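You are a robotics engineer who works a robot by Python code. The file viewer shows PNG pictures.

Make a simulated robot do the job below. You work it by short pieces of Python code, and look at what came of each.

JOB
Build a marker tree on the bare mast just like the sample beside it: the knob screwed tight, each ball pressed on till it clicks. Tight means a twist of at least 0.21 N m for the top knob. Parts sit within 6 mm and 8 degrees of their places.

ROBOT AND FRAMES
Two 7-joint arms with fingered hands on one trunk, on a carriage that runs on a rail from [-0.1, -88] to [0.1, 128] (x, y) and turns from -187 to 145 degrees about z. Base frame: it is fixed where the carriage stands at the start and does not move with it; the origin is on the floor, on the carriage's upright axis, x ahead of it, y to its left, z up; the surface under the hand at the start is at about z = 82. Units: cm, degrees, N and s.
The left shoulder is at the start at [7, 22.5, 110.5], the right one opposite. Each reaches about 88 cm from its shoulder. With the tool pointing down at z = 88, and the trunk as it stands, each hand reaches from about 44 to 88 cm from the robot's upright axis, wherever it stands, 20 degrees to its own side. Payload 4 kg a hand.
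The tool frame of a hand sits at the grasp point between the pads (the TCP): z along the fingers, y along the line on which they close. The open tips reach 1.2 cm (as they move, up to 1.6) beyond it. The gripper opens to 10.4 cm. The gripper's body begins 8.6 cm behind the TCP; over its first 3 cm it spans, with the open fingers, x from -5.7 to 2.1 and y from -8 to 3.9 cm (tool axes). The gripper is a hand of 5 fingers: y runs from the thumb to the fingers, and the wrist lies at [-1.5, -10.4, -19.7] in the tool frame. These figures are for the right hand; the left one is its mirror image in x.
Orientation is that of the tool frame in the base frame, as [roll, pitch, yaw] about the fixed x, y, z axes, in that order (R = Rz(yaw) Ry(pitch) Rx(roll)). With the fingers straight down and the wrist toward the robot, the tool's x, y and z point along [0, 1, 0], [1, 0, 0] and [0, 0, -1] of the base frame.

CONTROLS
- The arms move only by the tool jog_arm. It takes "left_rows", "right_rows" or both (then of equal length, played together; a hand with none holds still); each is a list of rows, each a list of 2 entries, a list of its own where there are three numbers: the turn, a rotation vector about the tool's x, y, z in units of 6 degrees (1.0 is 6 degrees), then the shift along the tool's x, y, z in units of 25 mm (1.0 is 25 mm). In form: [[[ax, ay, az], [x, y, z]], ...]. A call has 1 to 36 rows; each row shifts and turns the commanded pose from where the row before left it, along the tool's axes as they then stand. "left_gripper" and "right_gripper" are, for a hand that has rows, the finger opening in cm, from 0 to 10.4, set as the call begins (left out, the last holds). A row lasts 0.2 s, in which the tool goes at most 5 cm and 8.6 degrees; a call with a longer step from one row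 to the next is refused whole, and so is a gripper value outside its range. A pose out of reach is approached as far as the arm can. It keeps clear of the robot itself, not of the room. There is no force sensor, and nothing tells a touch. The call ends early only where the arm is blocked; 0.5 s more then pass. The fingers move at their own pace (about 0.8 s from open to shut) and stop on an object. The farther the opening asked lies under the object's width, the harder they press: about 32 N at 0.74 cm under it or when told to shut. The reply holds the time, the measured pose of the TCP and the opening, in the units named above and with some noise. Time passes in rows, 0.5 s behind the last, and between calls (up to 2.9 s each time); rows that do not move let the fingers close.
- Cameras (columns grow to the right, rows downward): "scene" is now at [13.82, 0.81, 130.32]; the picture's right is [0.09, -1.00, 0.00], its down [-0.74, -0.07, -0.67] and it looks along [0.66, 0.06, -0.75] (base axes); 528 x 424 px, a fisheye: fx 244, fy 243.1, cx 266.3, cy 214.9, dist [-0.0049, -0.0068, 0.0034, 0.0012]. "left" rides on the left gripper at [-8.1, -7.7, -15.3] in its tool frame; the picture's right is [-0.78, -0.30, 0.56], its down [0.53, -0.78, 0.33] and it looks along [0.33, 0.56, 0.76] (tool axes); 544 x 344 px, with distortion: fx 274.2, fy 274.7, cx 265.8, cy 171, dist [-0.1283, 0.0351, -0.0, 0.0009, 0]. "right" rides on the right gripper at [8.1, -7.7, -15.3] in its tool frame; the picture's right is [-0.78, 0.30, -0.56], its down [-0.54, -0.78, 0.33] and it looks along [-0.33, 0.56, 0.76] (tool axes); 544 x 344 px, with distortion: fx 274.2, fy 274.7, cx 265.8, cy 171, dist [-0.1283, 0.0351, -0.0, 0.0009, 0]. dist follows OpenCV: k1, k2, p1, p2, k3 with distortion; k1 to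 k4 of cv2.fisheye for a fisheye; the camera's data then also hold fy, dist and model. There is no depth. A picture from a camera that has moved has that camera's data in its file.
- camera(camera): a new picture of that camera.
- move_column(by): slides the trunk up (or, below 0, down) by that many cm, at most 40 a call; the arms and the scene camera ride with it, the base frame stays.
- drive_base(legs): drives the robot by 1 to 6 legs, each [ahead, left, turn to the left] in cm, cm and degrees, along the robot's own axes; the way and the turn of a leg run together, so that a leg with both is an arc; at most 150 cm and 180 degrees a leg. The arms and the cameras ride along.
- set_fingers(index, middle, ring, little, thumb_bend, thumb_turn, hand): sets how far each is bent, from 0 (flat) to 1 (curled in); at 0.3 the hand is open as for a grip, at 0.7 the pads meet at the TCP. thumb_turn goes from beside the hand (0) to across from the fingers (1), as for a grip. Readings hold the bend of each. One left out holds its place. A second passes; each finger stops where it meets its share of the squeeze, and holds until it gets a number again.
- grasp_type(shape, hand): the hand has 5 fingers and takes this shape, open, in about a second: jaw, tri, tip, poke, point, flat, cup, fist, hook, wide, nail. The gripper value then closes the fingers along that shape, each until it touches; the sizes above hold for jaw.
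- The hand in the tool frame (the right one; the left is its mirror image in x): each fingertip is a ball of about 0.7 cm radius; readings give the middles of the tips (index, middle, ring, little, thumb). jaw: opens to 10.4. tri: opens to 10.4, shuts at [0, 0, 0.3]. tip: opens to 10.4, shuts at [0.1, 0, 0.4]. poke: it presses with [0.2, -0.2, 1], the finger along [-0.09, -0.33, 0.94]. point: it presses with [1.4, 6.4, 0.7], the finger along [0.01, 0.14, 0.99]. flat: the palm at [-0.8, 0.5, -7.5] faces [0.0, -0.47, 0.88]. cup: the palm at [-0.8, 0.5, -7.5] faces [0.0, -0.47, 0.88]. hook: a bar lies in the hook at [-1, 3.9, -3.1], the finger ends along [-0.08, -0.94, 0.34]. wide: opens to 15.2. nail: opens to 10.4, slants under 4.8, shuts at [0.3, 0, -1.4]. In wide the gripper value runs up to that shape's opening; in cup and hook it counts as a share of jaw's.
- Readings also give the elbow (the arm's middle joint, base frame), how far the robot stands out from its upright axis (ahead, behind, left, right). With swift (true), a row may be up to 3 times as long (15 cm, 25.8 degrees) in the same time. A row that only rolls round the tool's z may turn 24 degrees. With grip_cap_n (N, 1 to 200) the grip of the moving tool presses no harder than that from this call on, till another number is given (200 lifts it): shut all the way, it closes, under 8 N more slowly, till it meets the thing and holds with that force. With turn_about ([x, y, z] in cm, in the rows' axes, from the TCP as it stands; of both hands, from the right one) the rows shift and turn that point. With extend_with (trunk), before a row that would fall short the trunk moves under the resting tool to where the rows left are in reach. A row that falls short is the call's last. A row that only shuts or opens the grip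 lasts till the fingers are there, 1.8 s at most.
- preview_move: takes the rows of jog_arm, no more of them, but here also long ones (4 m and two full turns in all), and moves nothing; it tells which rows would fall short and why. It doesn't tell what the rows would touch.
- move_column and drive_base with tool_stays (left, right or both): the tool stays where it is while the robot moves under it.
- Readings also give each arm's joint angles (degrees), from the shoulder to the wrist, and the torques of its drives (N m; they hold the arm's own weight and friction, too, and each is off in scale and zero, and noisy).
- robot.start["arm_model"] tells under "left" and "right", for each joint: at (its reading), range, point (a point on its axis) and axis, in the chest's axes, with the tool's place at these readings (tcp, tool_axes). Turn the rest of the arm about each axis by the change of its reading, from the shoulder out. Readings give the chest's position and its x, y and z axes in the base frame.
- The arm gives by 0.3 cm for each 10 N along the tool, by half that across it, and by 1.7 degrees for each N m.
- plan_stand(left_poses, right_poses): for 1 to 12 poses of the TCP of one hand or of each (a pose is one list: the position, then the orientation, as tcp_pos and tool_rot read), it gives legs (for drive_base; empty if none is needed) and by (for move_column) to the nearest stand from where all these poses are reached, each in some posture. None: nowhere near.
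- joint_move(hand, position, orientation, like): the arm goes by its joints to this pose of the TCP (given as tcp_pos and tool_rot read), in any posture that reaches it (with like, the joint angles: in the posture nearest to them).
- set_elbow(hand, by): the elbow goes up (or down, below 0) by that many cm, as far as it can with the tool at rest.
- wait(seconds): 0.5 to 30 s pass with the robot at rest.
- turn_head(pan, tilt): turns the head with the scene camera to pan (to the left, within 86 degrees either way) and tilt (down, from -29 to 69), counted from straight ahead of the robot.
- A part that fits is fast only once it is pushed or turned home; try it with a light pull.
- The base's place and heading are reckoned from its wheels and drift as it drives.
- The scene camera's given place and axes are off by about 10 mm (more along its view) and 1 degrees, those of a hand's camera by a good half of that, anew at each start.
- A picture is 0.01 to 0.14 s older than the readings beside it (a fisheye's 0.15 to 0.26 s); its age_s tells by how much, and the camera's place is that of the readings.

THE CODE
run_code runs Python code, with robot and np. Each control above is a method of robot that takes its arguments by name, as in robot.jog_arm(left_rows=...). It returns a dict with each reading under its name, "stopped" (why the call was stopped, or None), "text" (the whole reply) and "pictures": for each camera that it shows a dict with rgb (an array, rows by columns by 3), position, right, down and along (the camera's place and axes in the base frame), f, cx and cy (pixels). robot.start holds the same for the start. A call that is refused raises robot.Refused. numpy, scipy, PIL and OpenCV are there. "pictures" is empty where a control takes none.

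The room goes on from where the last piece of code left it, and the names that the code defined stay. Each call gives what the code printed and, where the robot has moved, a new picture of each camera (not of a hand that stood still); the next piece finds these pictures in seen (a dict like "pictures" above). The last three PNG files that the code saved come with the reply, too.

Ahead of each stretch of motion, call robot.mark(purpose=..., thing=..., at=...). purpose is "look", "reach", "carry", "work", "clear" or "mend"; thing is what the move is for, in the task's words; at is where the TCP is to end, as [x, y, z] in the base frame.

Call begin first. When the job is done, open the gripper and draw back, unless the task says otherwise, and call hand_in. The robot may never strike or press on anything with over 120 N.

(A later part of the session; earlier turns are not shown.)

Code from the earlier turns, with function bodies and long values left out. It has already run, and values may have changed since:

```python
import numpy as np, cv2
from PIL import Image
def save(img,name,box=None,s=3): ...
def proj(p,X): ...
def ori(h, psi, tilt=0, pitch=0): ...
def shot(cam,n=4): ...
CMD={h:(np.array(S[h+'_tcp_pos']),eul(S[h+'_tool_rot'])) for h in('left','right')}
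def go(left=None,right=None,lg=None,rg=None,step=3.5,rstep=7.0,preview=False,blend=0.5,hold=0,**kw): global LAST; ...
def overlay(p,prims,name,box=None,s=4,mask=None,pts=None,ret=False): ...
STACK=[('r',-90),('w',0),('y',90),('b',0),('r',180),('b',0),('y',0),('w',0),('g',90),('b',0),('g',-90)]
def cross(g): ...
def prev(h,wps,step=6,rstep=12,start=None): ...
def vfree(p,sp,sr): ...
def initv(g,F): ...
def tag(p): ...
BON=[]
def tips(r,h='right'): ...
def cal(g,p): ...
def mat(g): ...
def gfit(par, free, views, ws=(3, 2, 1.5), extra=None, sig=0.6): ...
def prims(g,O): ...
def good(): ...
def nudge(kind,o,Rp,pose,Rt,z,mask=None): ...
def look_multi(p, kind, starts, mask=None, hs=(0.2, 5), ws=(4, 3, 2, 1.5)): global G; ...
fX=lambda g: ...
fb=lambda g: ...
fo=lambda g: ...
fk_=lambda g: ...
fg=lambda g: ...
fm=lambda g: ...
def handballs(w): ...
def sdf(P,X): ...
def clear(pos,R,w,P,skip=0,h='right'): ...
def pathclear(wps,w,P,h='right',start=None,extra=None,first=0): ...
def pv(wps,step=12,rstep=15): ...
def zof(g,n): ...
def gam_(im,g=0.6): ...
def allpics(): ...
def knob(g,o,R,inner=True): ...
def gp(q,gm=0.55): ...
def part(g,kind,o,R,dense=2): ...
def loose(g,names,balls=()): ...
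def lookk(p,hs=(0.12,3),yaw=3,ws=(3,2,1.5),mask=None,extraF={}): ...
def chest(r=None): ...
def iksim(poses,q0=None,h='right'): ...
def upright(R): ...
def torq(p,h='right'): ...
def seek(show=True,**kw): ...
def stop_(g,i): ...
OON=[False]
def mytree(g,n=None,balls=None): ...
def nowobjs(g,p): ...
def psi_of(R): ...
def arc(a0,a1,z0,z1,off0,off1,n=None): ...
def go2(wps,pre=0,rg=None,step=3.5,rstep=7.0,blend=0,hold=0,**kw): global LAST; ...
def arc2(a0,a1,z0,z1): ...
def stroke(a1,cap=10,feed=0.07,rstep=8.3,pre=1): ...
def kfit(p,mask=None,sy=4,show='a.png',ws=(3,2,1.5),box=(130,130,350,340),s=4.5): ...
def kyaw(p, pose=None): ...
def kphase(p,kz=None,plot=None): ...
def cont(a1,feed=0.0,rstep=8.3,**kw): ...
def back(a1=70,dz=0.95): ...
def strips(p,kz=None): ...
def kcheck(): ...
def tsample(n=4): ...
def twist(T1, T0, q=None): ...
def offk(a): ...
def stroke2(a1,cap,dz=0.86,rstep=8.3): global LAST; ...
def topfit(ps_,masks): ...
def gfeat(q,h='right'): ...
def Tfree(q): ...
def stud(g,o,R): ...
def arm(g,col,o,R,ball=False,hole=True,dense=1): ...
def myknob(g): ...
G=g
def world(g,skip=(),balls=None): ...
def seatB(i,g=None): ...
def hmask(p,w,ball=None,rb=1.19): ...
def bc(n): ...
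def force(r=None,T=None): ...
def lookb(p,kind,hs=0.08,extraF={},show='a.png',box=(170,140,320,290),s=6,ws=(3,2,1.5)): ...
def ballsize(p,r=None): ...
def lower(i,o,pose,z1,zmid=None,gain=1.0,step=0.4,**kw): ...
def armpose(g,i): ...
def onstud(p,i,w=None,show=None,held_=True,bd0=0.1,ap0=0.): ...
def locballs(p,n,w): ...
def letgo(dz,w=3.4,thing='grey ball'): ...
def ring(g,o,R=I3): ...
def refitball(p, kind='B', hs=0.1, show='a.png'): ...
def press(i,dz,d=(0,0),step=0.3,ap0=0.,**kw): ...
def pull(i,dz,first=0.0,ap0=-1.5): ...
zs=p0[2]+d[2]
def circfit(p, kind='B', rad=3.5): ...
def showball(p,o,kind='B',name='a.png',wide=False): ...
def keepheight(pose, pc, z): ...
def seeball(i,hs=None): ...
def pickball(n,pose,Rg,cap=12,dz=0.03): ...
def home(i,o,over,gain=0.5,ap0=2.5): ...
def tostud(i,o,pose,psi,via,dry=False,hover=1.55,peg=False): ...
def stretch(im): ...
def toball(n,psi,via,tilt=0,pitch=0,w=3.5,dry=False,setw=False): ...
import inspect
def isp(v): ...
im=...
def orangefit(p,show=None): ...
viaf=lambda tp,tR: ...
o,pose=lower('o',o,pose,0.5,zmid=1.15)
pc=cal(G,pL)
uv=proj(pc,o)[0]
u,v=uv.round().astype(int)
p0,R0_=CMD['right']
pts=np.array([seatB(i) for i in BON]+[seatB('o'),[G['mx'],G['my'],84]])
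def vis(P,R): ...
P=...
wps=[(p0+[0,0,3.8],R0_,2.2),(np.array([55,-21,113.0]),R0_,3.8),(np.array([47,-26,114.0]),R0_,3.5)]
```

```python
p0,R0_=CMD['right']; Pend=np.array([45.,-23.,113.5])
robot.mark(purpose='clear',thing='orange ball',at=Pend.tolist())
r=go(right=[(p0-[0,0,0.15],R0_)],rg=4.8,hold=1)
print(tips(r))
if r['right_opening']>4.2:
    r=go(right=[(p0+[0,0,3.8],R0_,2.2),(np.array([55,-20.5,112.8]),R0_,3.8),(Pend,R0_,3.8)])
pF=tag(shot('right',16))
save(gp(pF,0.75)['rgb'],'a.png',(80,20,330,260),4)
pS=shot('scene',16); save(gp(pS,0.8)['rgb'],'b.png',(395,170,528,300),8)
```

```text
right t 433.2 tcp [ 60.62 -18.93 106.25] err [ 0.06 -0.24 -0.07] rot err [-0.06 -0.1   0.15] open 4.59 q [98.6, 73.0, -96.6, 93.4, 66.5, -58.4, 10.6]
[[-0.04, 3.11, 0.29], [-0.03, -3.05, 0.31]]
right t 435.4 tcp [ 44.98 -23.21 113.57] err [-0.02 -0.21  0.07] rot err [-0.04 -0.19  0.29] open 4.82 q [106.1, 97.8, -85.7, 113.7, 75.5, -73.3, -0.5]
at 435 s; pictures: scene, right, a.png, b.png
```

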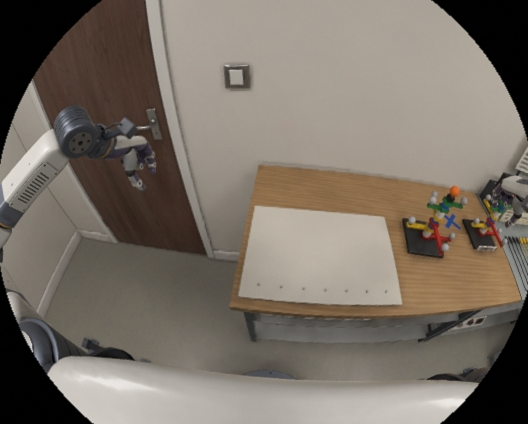

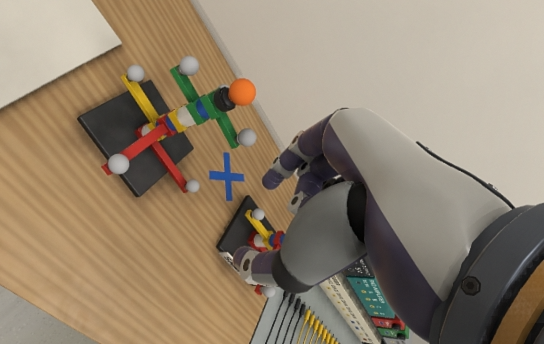

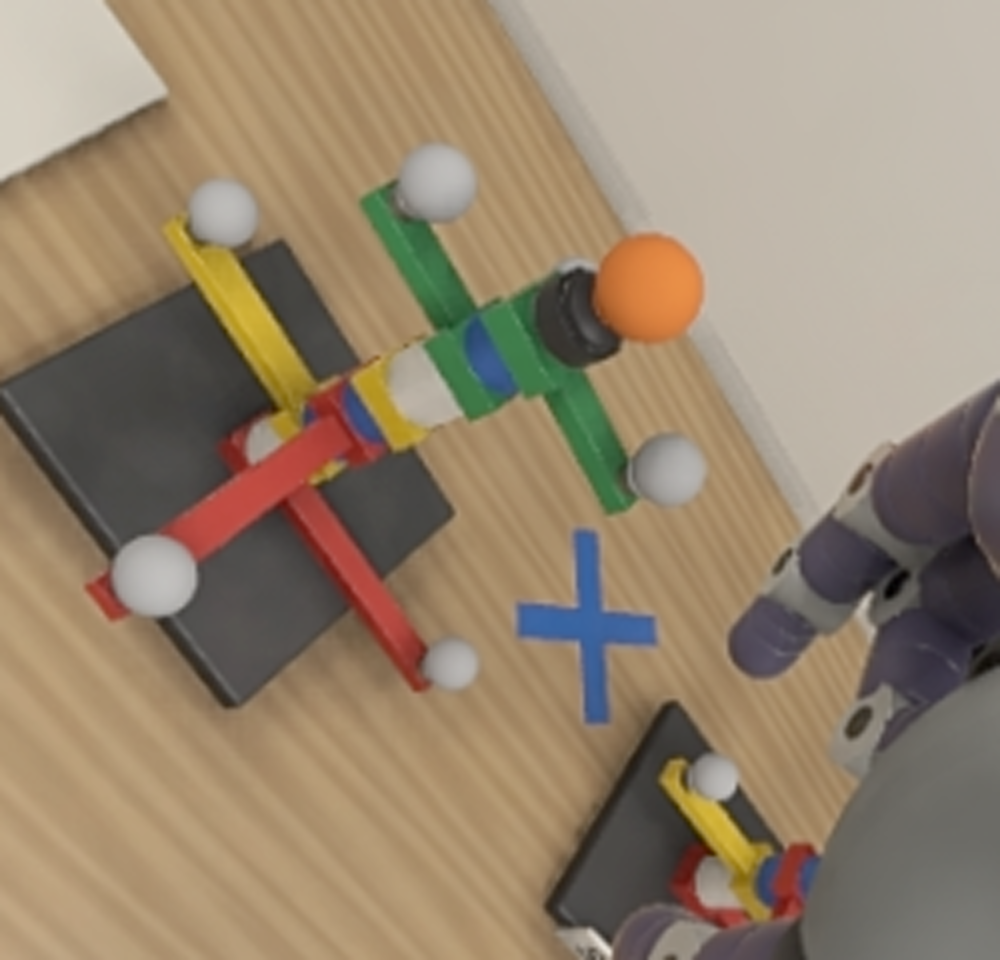

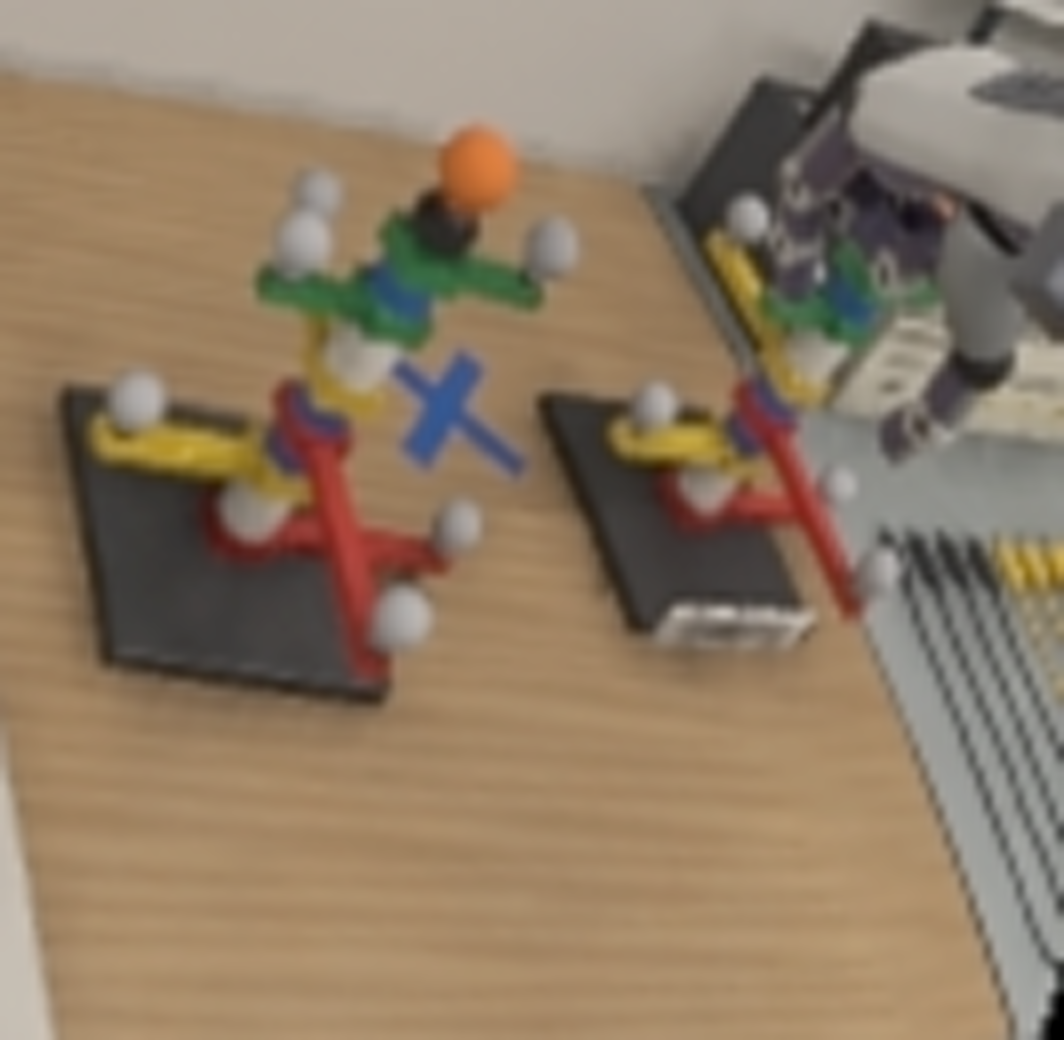

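```python
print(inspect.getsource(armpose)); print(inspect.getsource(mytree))
print(STACK)
g=dict(G); g['oz']=G['oz']
F={}
for i in BON:
    F['ya%d'%i]=(G['ya%d'%i],2.0); F['ap%d'%i]=(0,2.0)
F['oz']=(G['oz'],0.3); F['kz']=(G['kz'],0.1)
V=[]
for p,m in((pF,hmask(pF,4.8)),(pL,hmask(pL,2.65,G['_ho'],G['orr']))):
    tag(p); f=vfree(p,0.12,0.15); initv(g,f); F.update(f); V.append((p,[mytree,myknob,mat,cross],m))
g=gfit(g,F,V,(4,3,2,1.5,1.2))
print(g['_med'])
for i in BON: print(i,STACK[i],'yaw %.1f pitch %.1f'%(g['ya%d'%i],g['ap%d'%i]),'ball',seatB(i,g),'shift',seatB(i,g)-seatB(i))
print('kz',g['kz'],'oz',g['oz'],G['oz'])
overlay(gp(cal(g,pF),0.75),prims(g,[mytree,myknob,cross]),'a.png',(70,45,275,210),5)
save(strips(pL),'b.png',None,3)
```

```text
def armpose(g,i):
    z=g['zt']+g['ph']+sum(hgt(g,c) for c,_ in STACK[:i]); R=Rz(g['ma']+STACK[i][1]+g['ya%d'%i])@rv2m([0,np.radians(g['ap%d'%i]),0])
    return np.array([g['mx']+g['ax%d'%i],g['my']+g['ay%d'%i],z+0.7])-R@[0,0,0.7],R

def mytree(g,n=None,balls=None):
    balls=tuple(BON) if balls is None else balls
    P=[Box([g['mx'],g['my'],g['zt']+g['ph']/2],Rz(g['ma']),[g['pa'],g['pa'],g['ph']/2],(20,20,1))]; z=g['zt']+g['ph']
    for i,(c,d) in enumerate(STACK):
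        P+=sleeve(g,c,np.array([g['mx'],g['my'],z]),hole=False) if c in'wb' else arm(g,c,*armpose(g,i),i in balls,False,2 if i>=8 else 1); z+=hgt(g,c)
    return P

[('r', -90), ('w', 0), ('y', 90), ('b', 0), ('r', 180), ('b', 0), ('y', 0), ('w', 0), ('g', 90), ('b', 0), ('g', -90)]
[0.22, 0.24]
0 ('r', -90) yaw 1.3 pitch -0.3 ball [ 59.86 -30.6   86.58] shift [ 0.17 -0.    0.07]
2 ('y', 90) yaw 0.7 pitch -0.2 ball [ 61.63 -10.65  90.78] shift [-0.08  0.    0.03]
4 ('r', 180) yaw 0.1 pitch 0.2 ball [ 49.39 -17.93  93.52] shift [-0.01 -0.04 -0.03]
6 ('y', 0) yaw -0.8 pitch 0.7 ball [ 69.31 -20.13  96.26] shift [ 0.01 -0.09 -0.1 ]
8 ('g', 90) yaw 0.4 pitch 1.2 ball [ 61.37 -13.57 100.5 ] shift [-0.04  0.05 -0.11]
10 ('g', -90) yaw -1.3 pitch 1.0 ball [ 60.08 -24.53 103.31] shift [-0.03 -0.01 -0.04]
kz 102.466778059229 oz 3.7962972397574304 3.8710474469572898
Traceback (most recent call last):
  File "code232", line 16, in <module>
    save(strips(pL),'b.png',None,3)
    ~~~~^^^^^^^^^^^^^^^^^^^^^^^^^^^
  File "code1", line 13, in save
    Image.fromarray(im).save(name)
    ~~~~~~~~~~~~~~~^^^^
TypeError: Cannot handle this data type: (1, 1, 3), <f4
at 435 s; pictures: a.png
```

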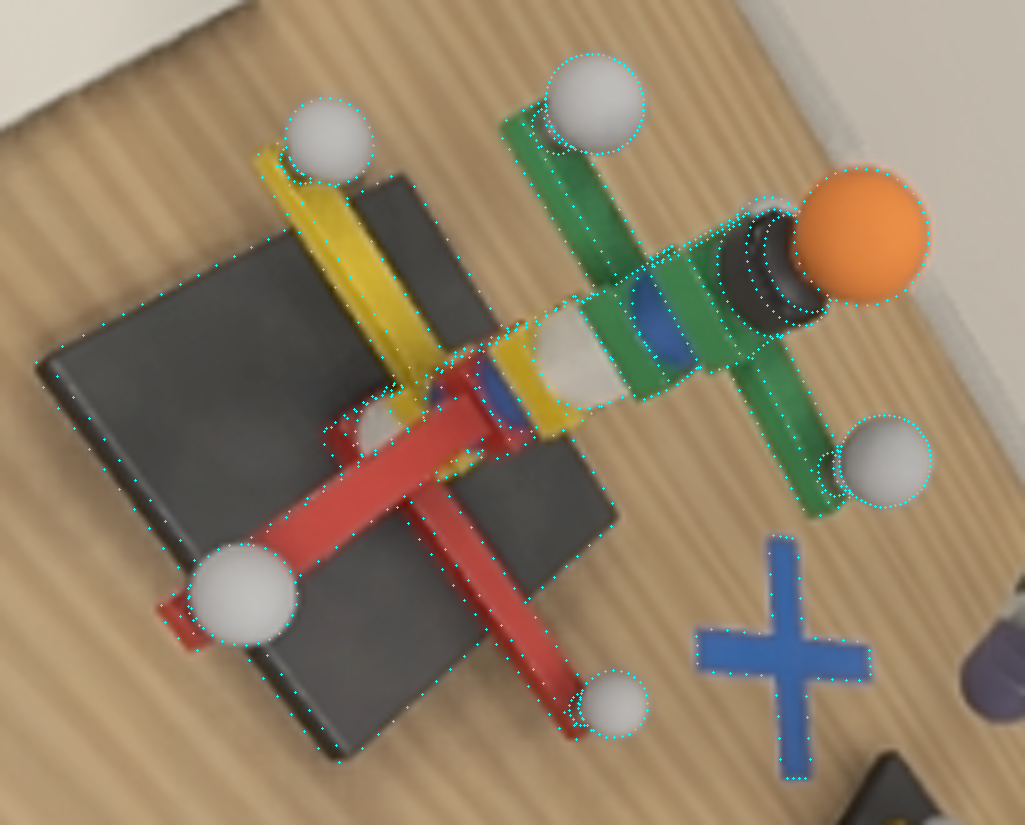

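```python
def st(p):
    I=np.clip(strips(p),0,255); return (255*(I/255)**0.55).astype(np.uint8)
for p in (pF,pL):
    for k in range(6): G['v%s%d'%(p['id'],k)]=g['v%s%d'%(p['id'],k)]
names=[k for k,v in globals().items() if isp(v) and 'id' in v and v['rgb'].shape[1]==544 and 'v%s0'%v['id'] in G]
print(sorted([(int(globals()[k]['id'][1:-1]),k) for k in names])[-25:])
save(np.vstack([st(pL),st(pF)]),'a.png',None,3)
pc=cal(G,pL); uv=proj(pc,np.array([G['mx'],G['my'],G['kz']+0.5]))[0]
aa=np.radians(3+30*np.arange(12)); P=np.vstack([np.c_[G['mx']+G['kR']*np.cos(aa),G['my']+G['kR']*np.sin(aa),0*aa+G['kz']+z] for z in(0,G['k1'])])
u,v=uv.round().astype(int); im=cv2.resize(gp(pc,0.55)['rgb'][v-28:v+28,u-28:u+28],None,fx=16,fy=16,interpolation=cv2.INTER_CUBIC)
for a,b in proj(pc,P): cv2.circle(im,(int((a-u+28.5)*16),int((b-v+28.5)*16)),2,(255,0,255),-1)
Image.fromarray(im).save('b.png'); print(G['kR'])
```

```text
Traceback (most recent call last):
  File "code233", line 6, in <module>
    print(sorted([(int(globals()[k]['id'][1:-1]),k) for k in names])[-25:])
                   ~~~^^^^^^^^^^^^^^^^^^^^^^^^^^
ValueError: invalid literal for int() with base 10: ''
at 435 s; pictures: none, as the robot has not moved
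```

```python
save(np.vstack([st(pL),st(pF)]),'a.png',None,3)
pc=cal(G,pL); uv=proj(pc,np.array([G['mx'],G['my'],G['kz']+0.5]))[0]
aa=np.radians(3+30*np.arange(12)); P=np.vstack([np.c_[G['mx']+G['kR']*np.cos(aa),G['my']+G['kR']*np.sin(aa),0*aa+G['kz']+z] for z in(0,G['k1'])])
u,v=uv.round().astype(int); im=cv2.resize(gp(pc,0.55)['rgb'][v-28:v+28,u-28:u+28],None,fx=16,fy=16,interpolation=cv2.INTER_CUBIC)
for a,b in proj(pc,P): cv2.circle(im,(int((a-u+28.5)*16),int((b-v+28.5)*16)),2,(255,0,255),-1)
Image.fromarray(im).save('b.png'); print(G['kR'])
ps=shot('scene',8); save(ps['rgb'],'c.png',None,2)
```

```text
1.4993025707613465
at 435 s; pictures: a.png, b.png, c.png
```

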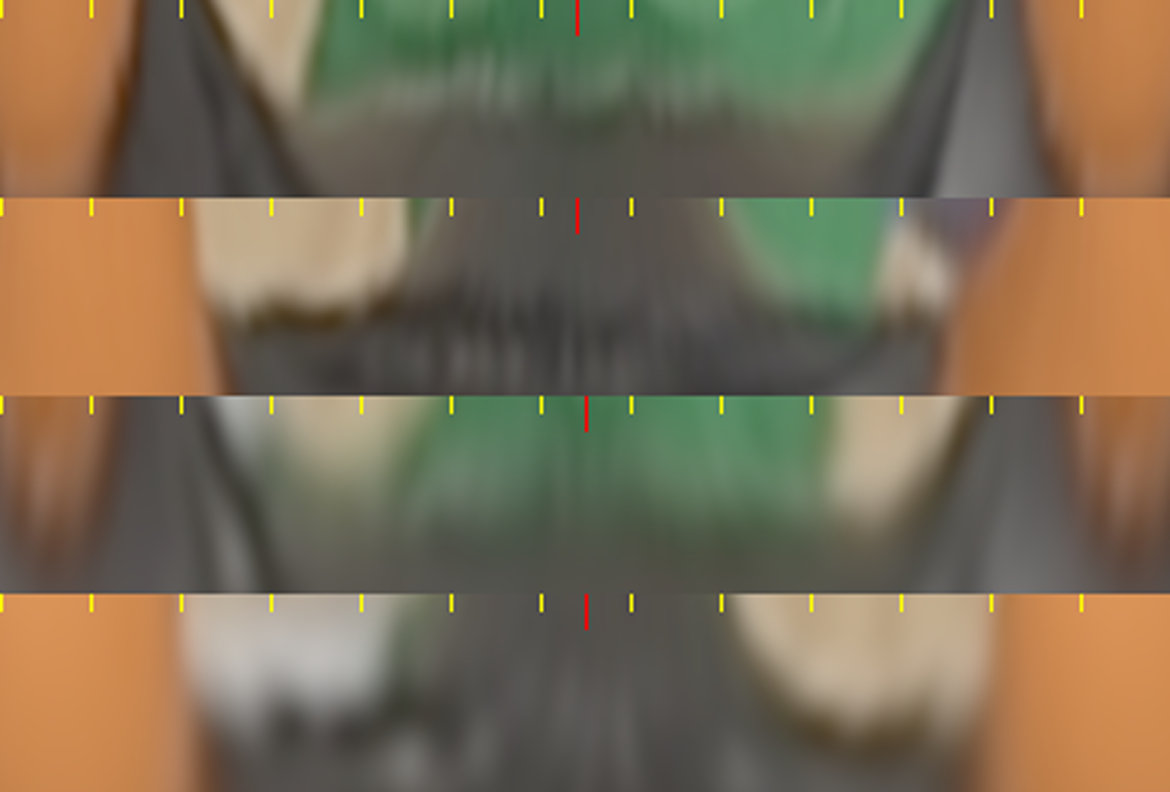

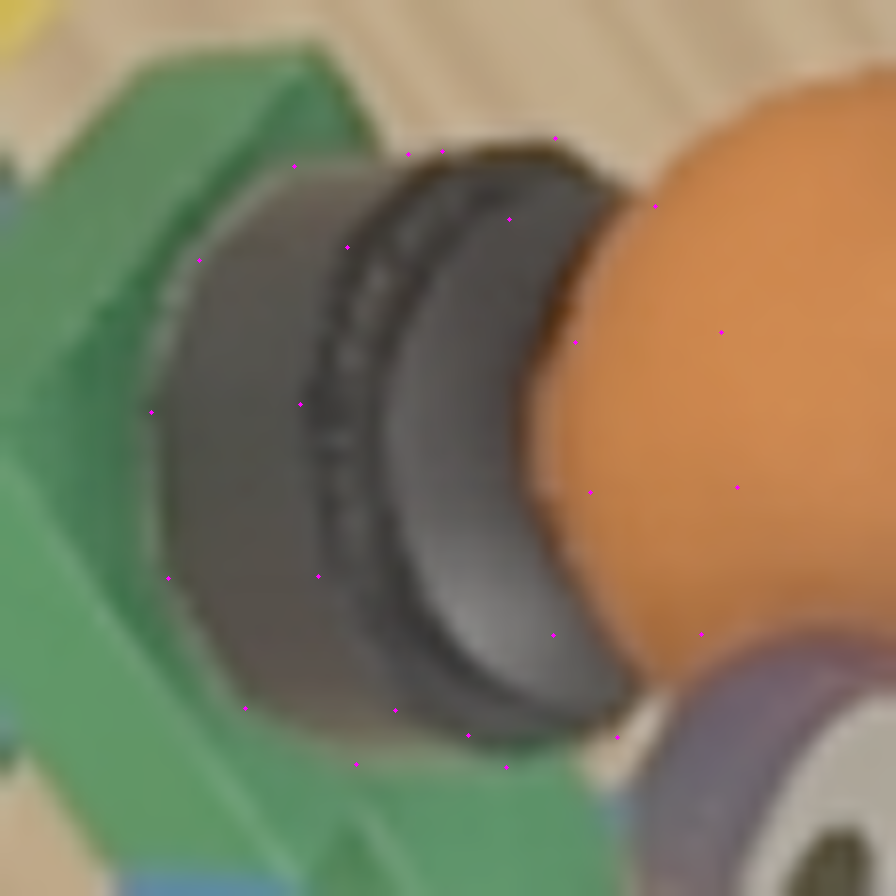

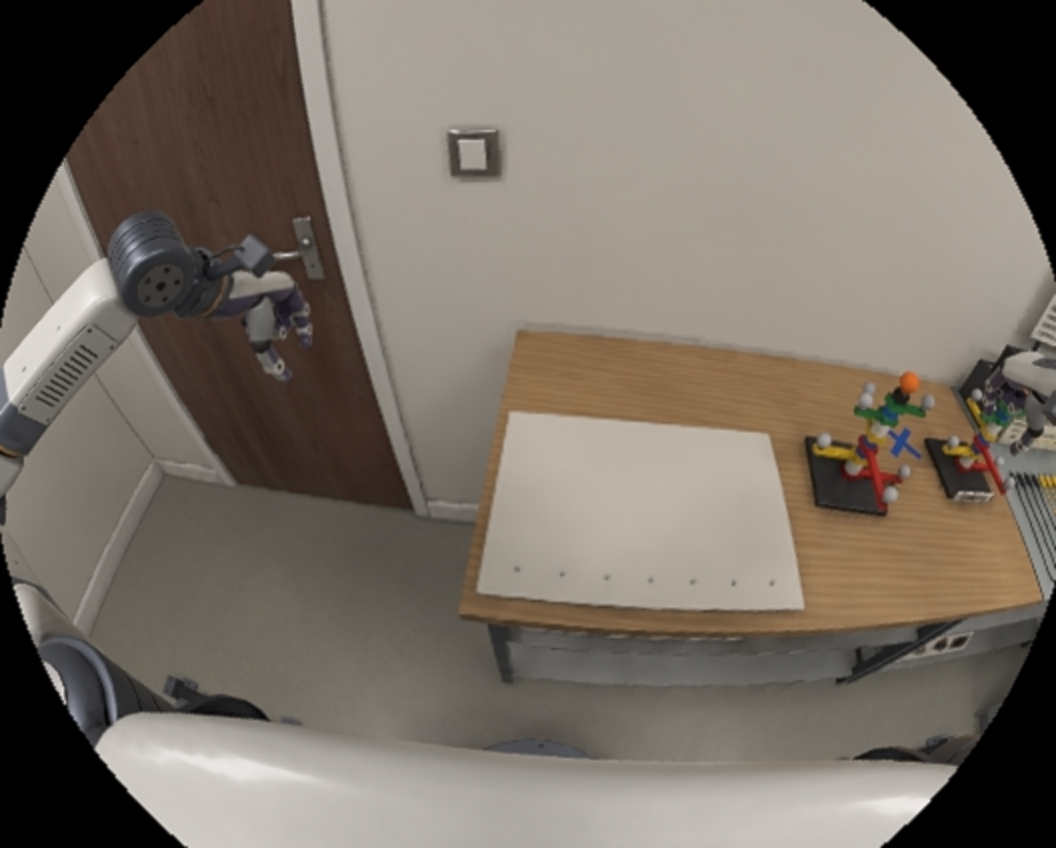

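Request:
hand_in()

```text
Handed in.
```

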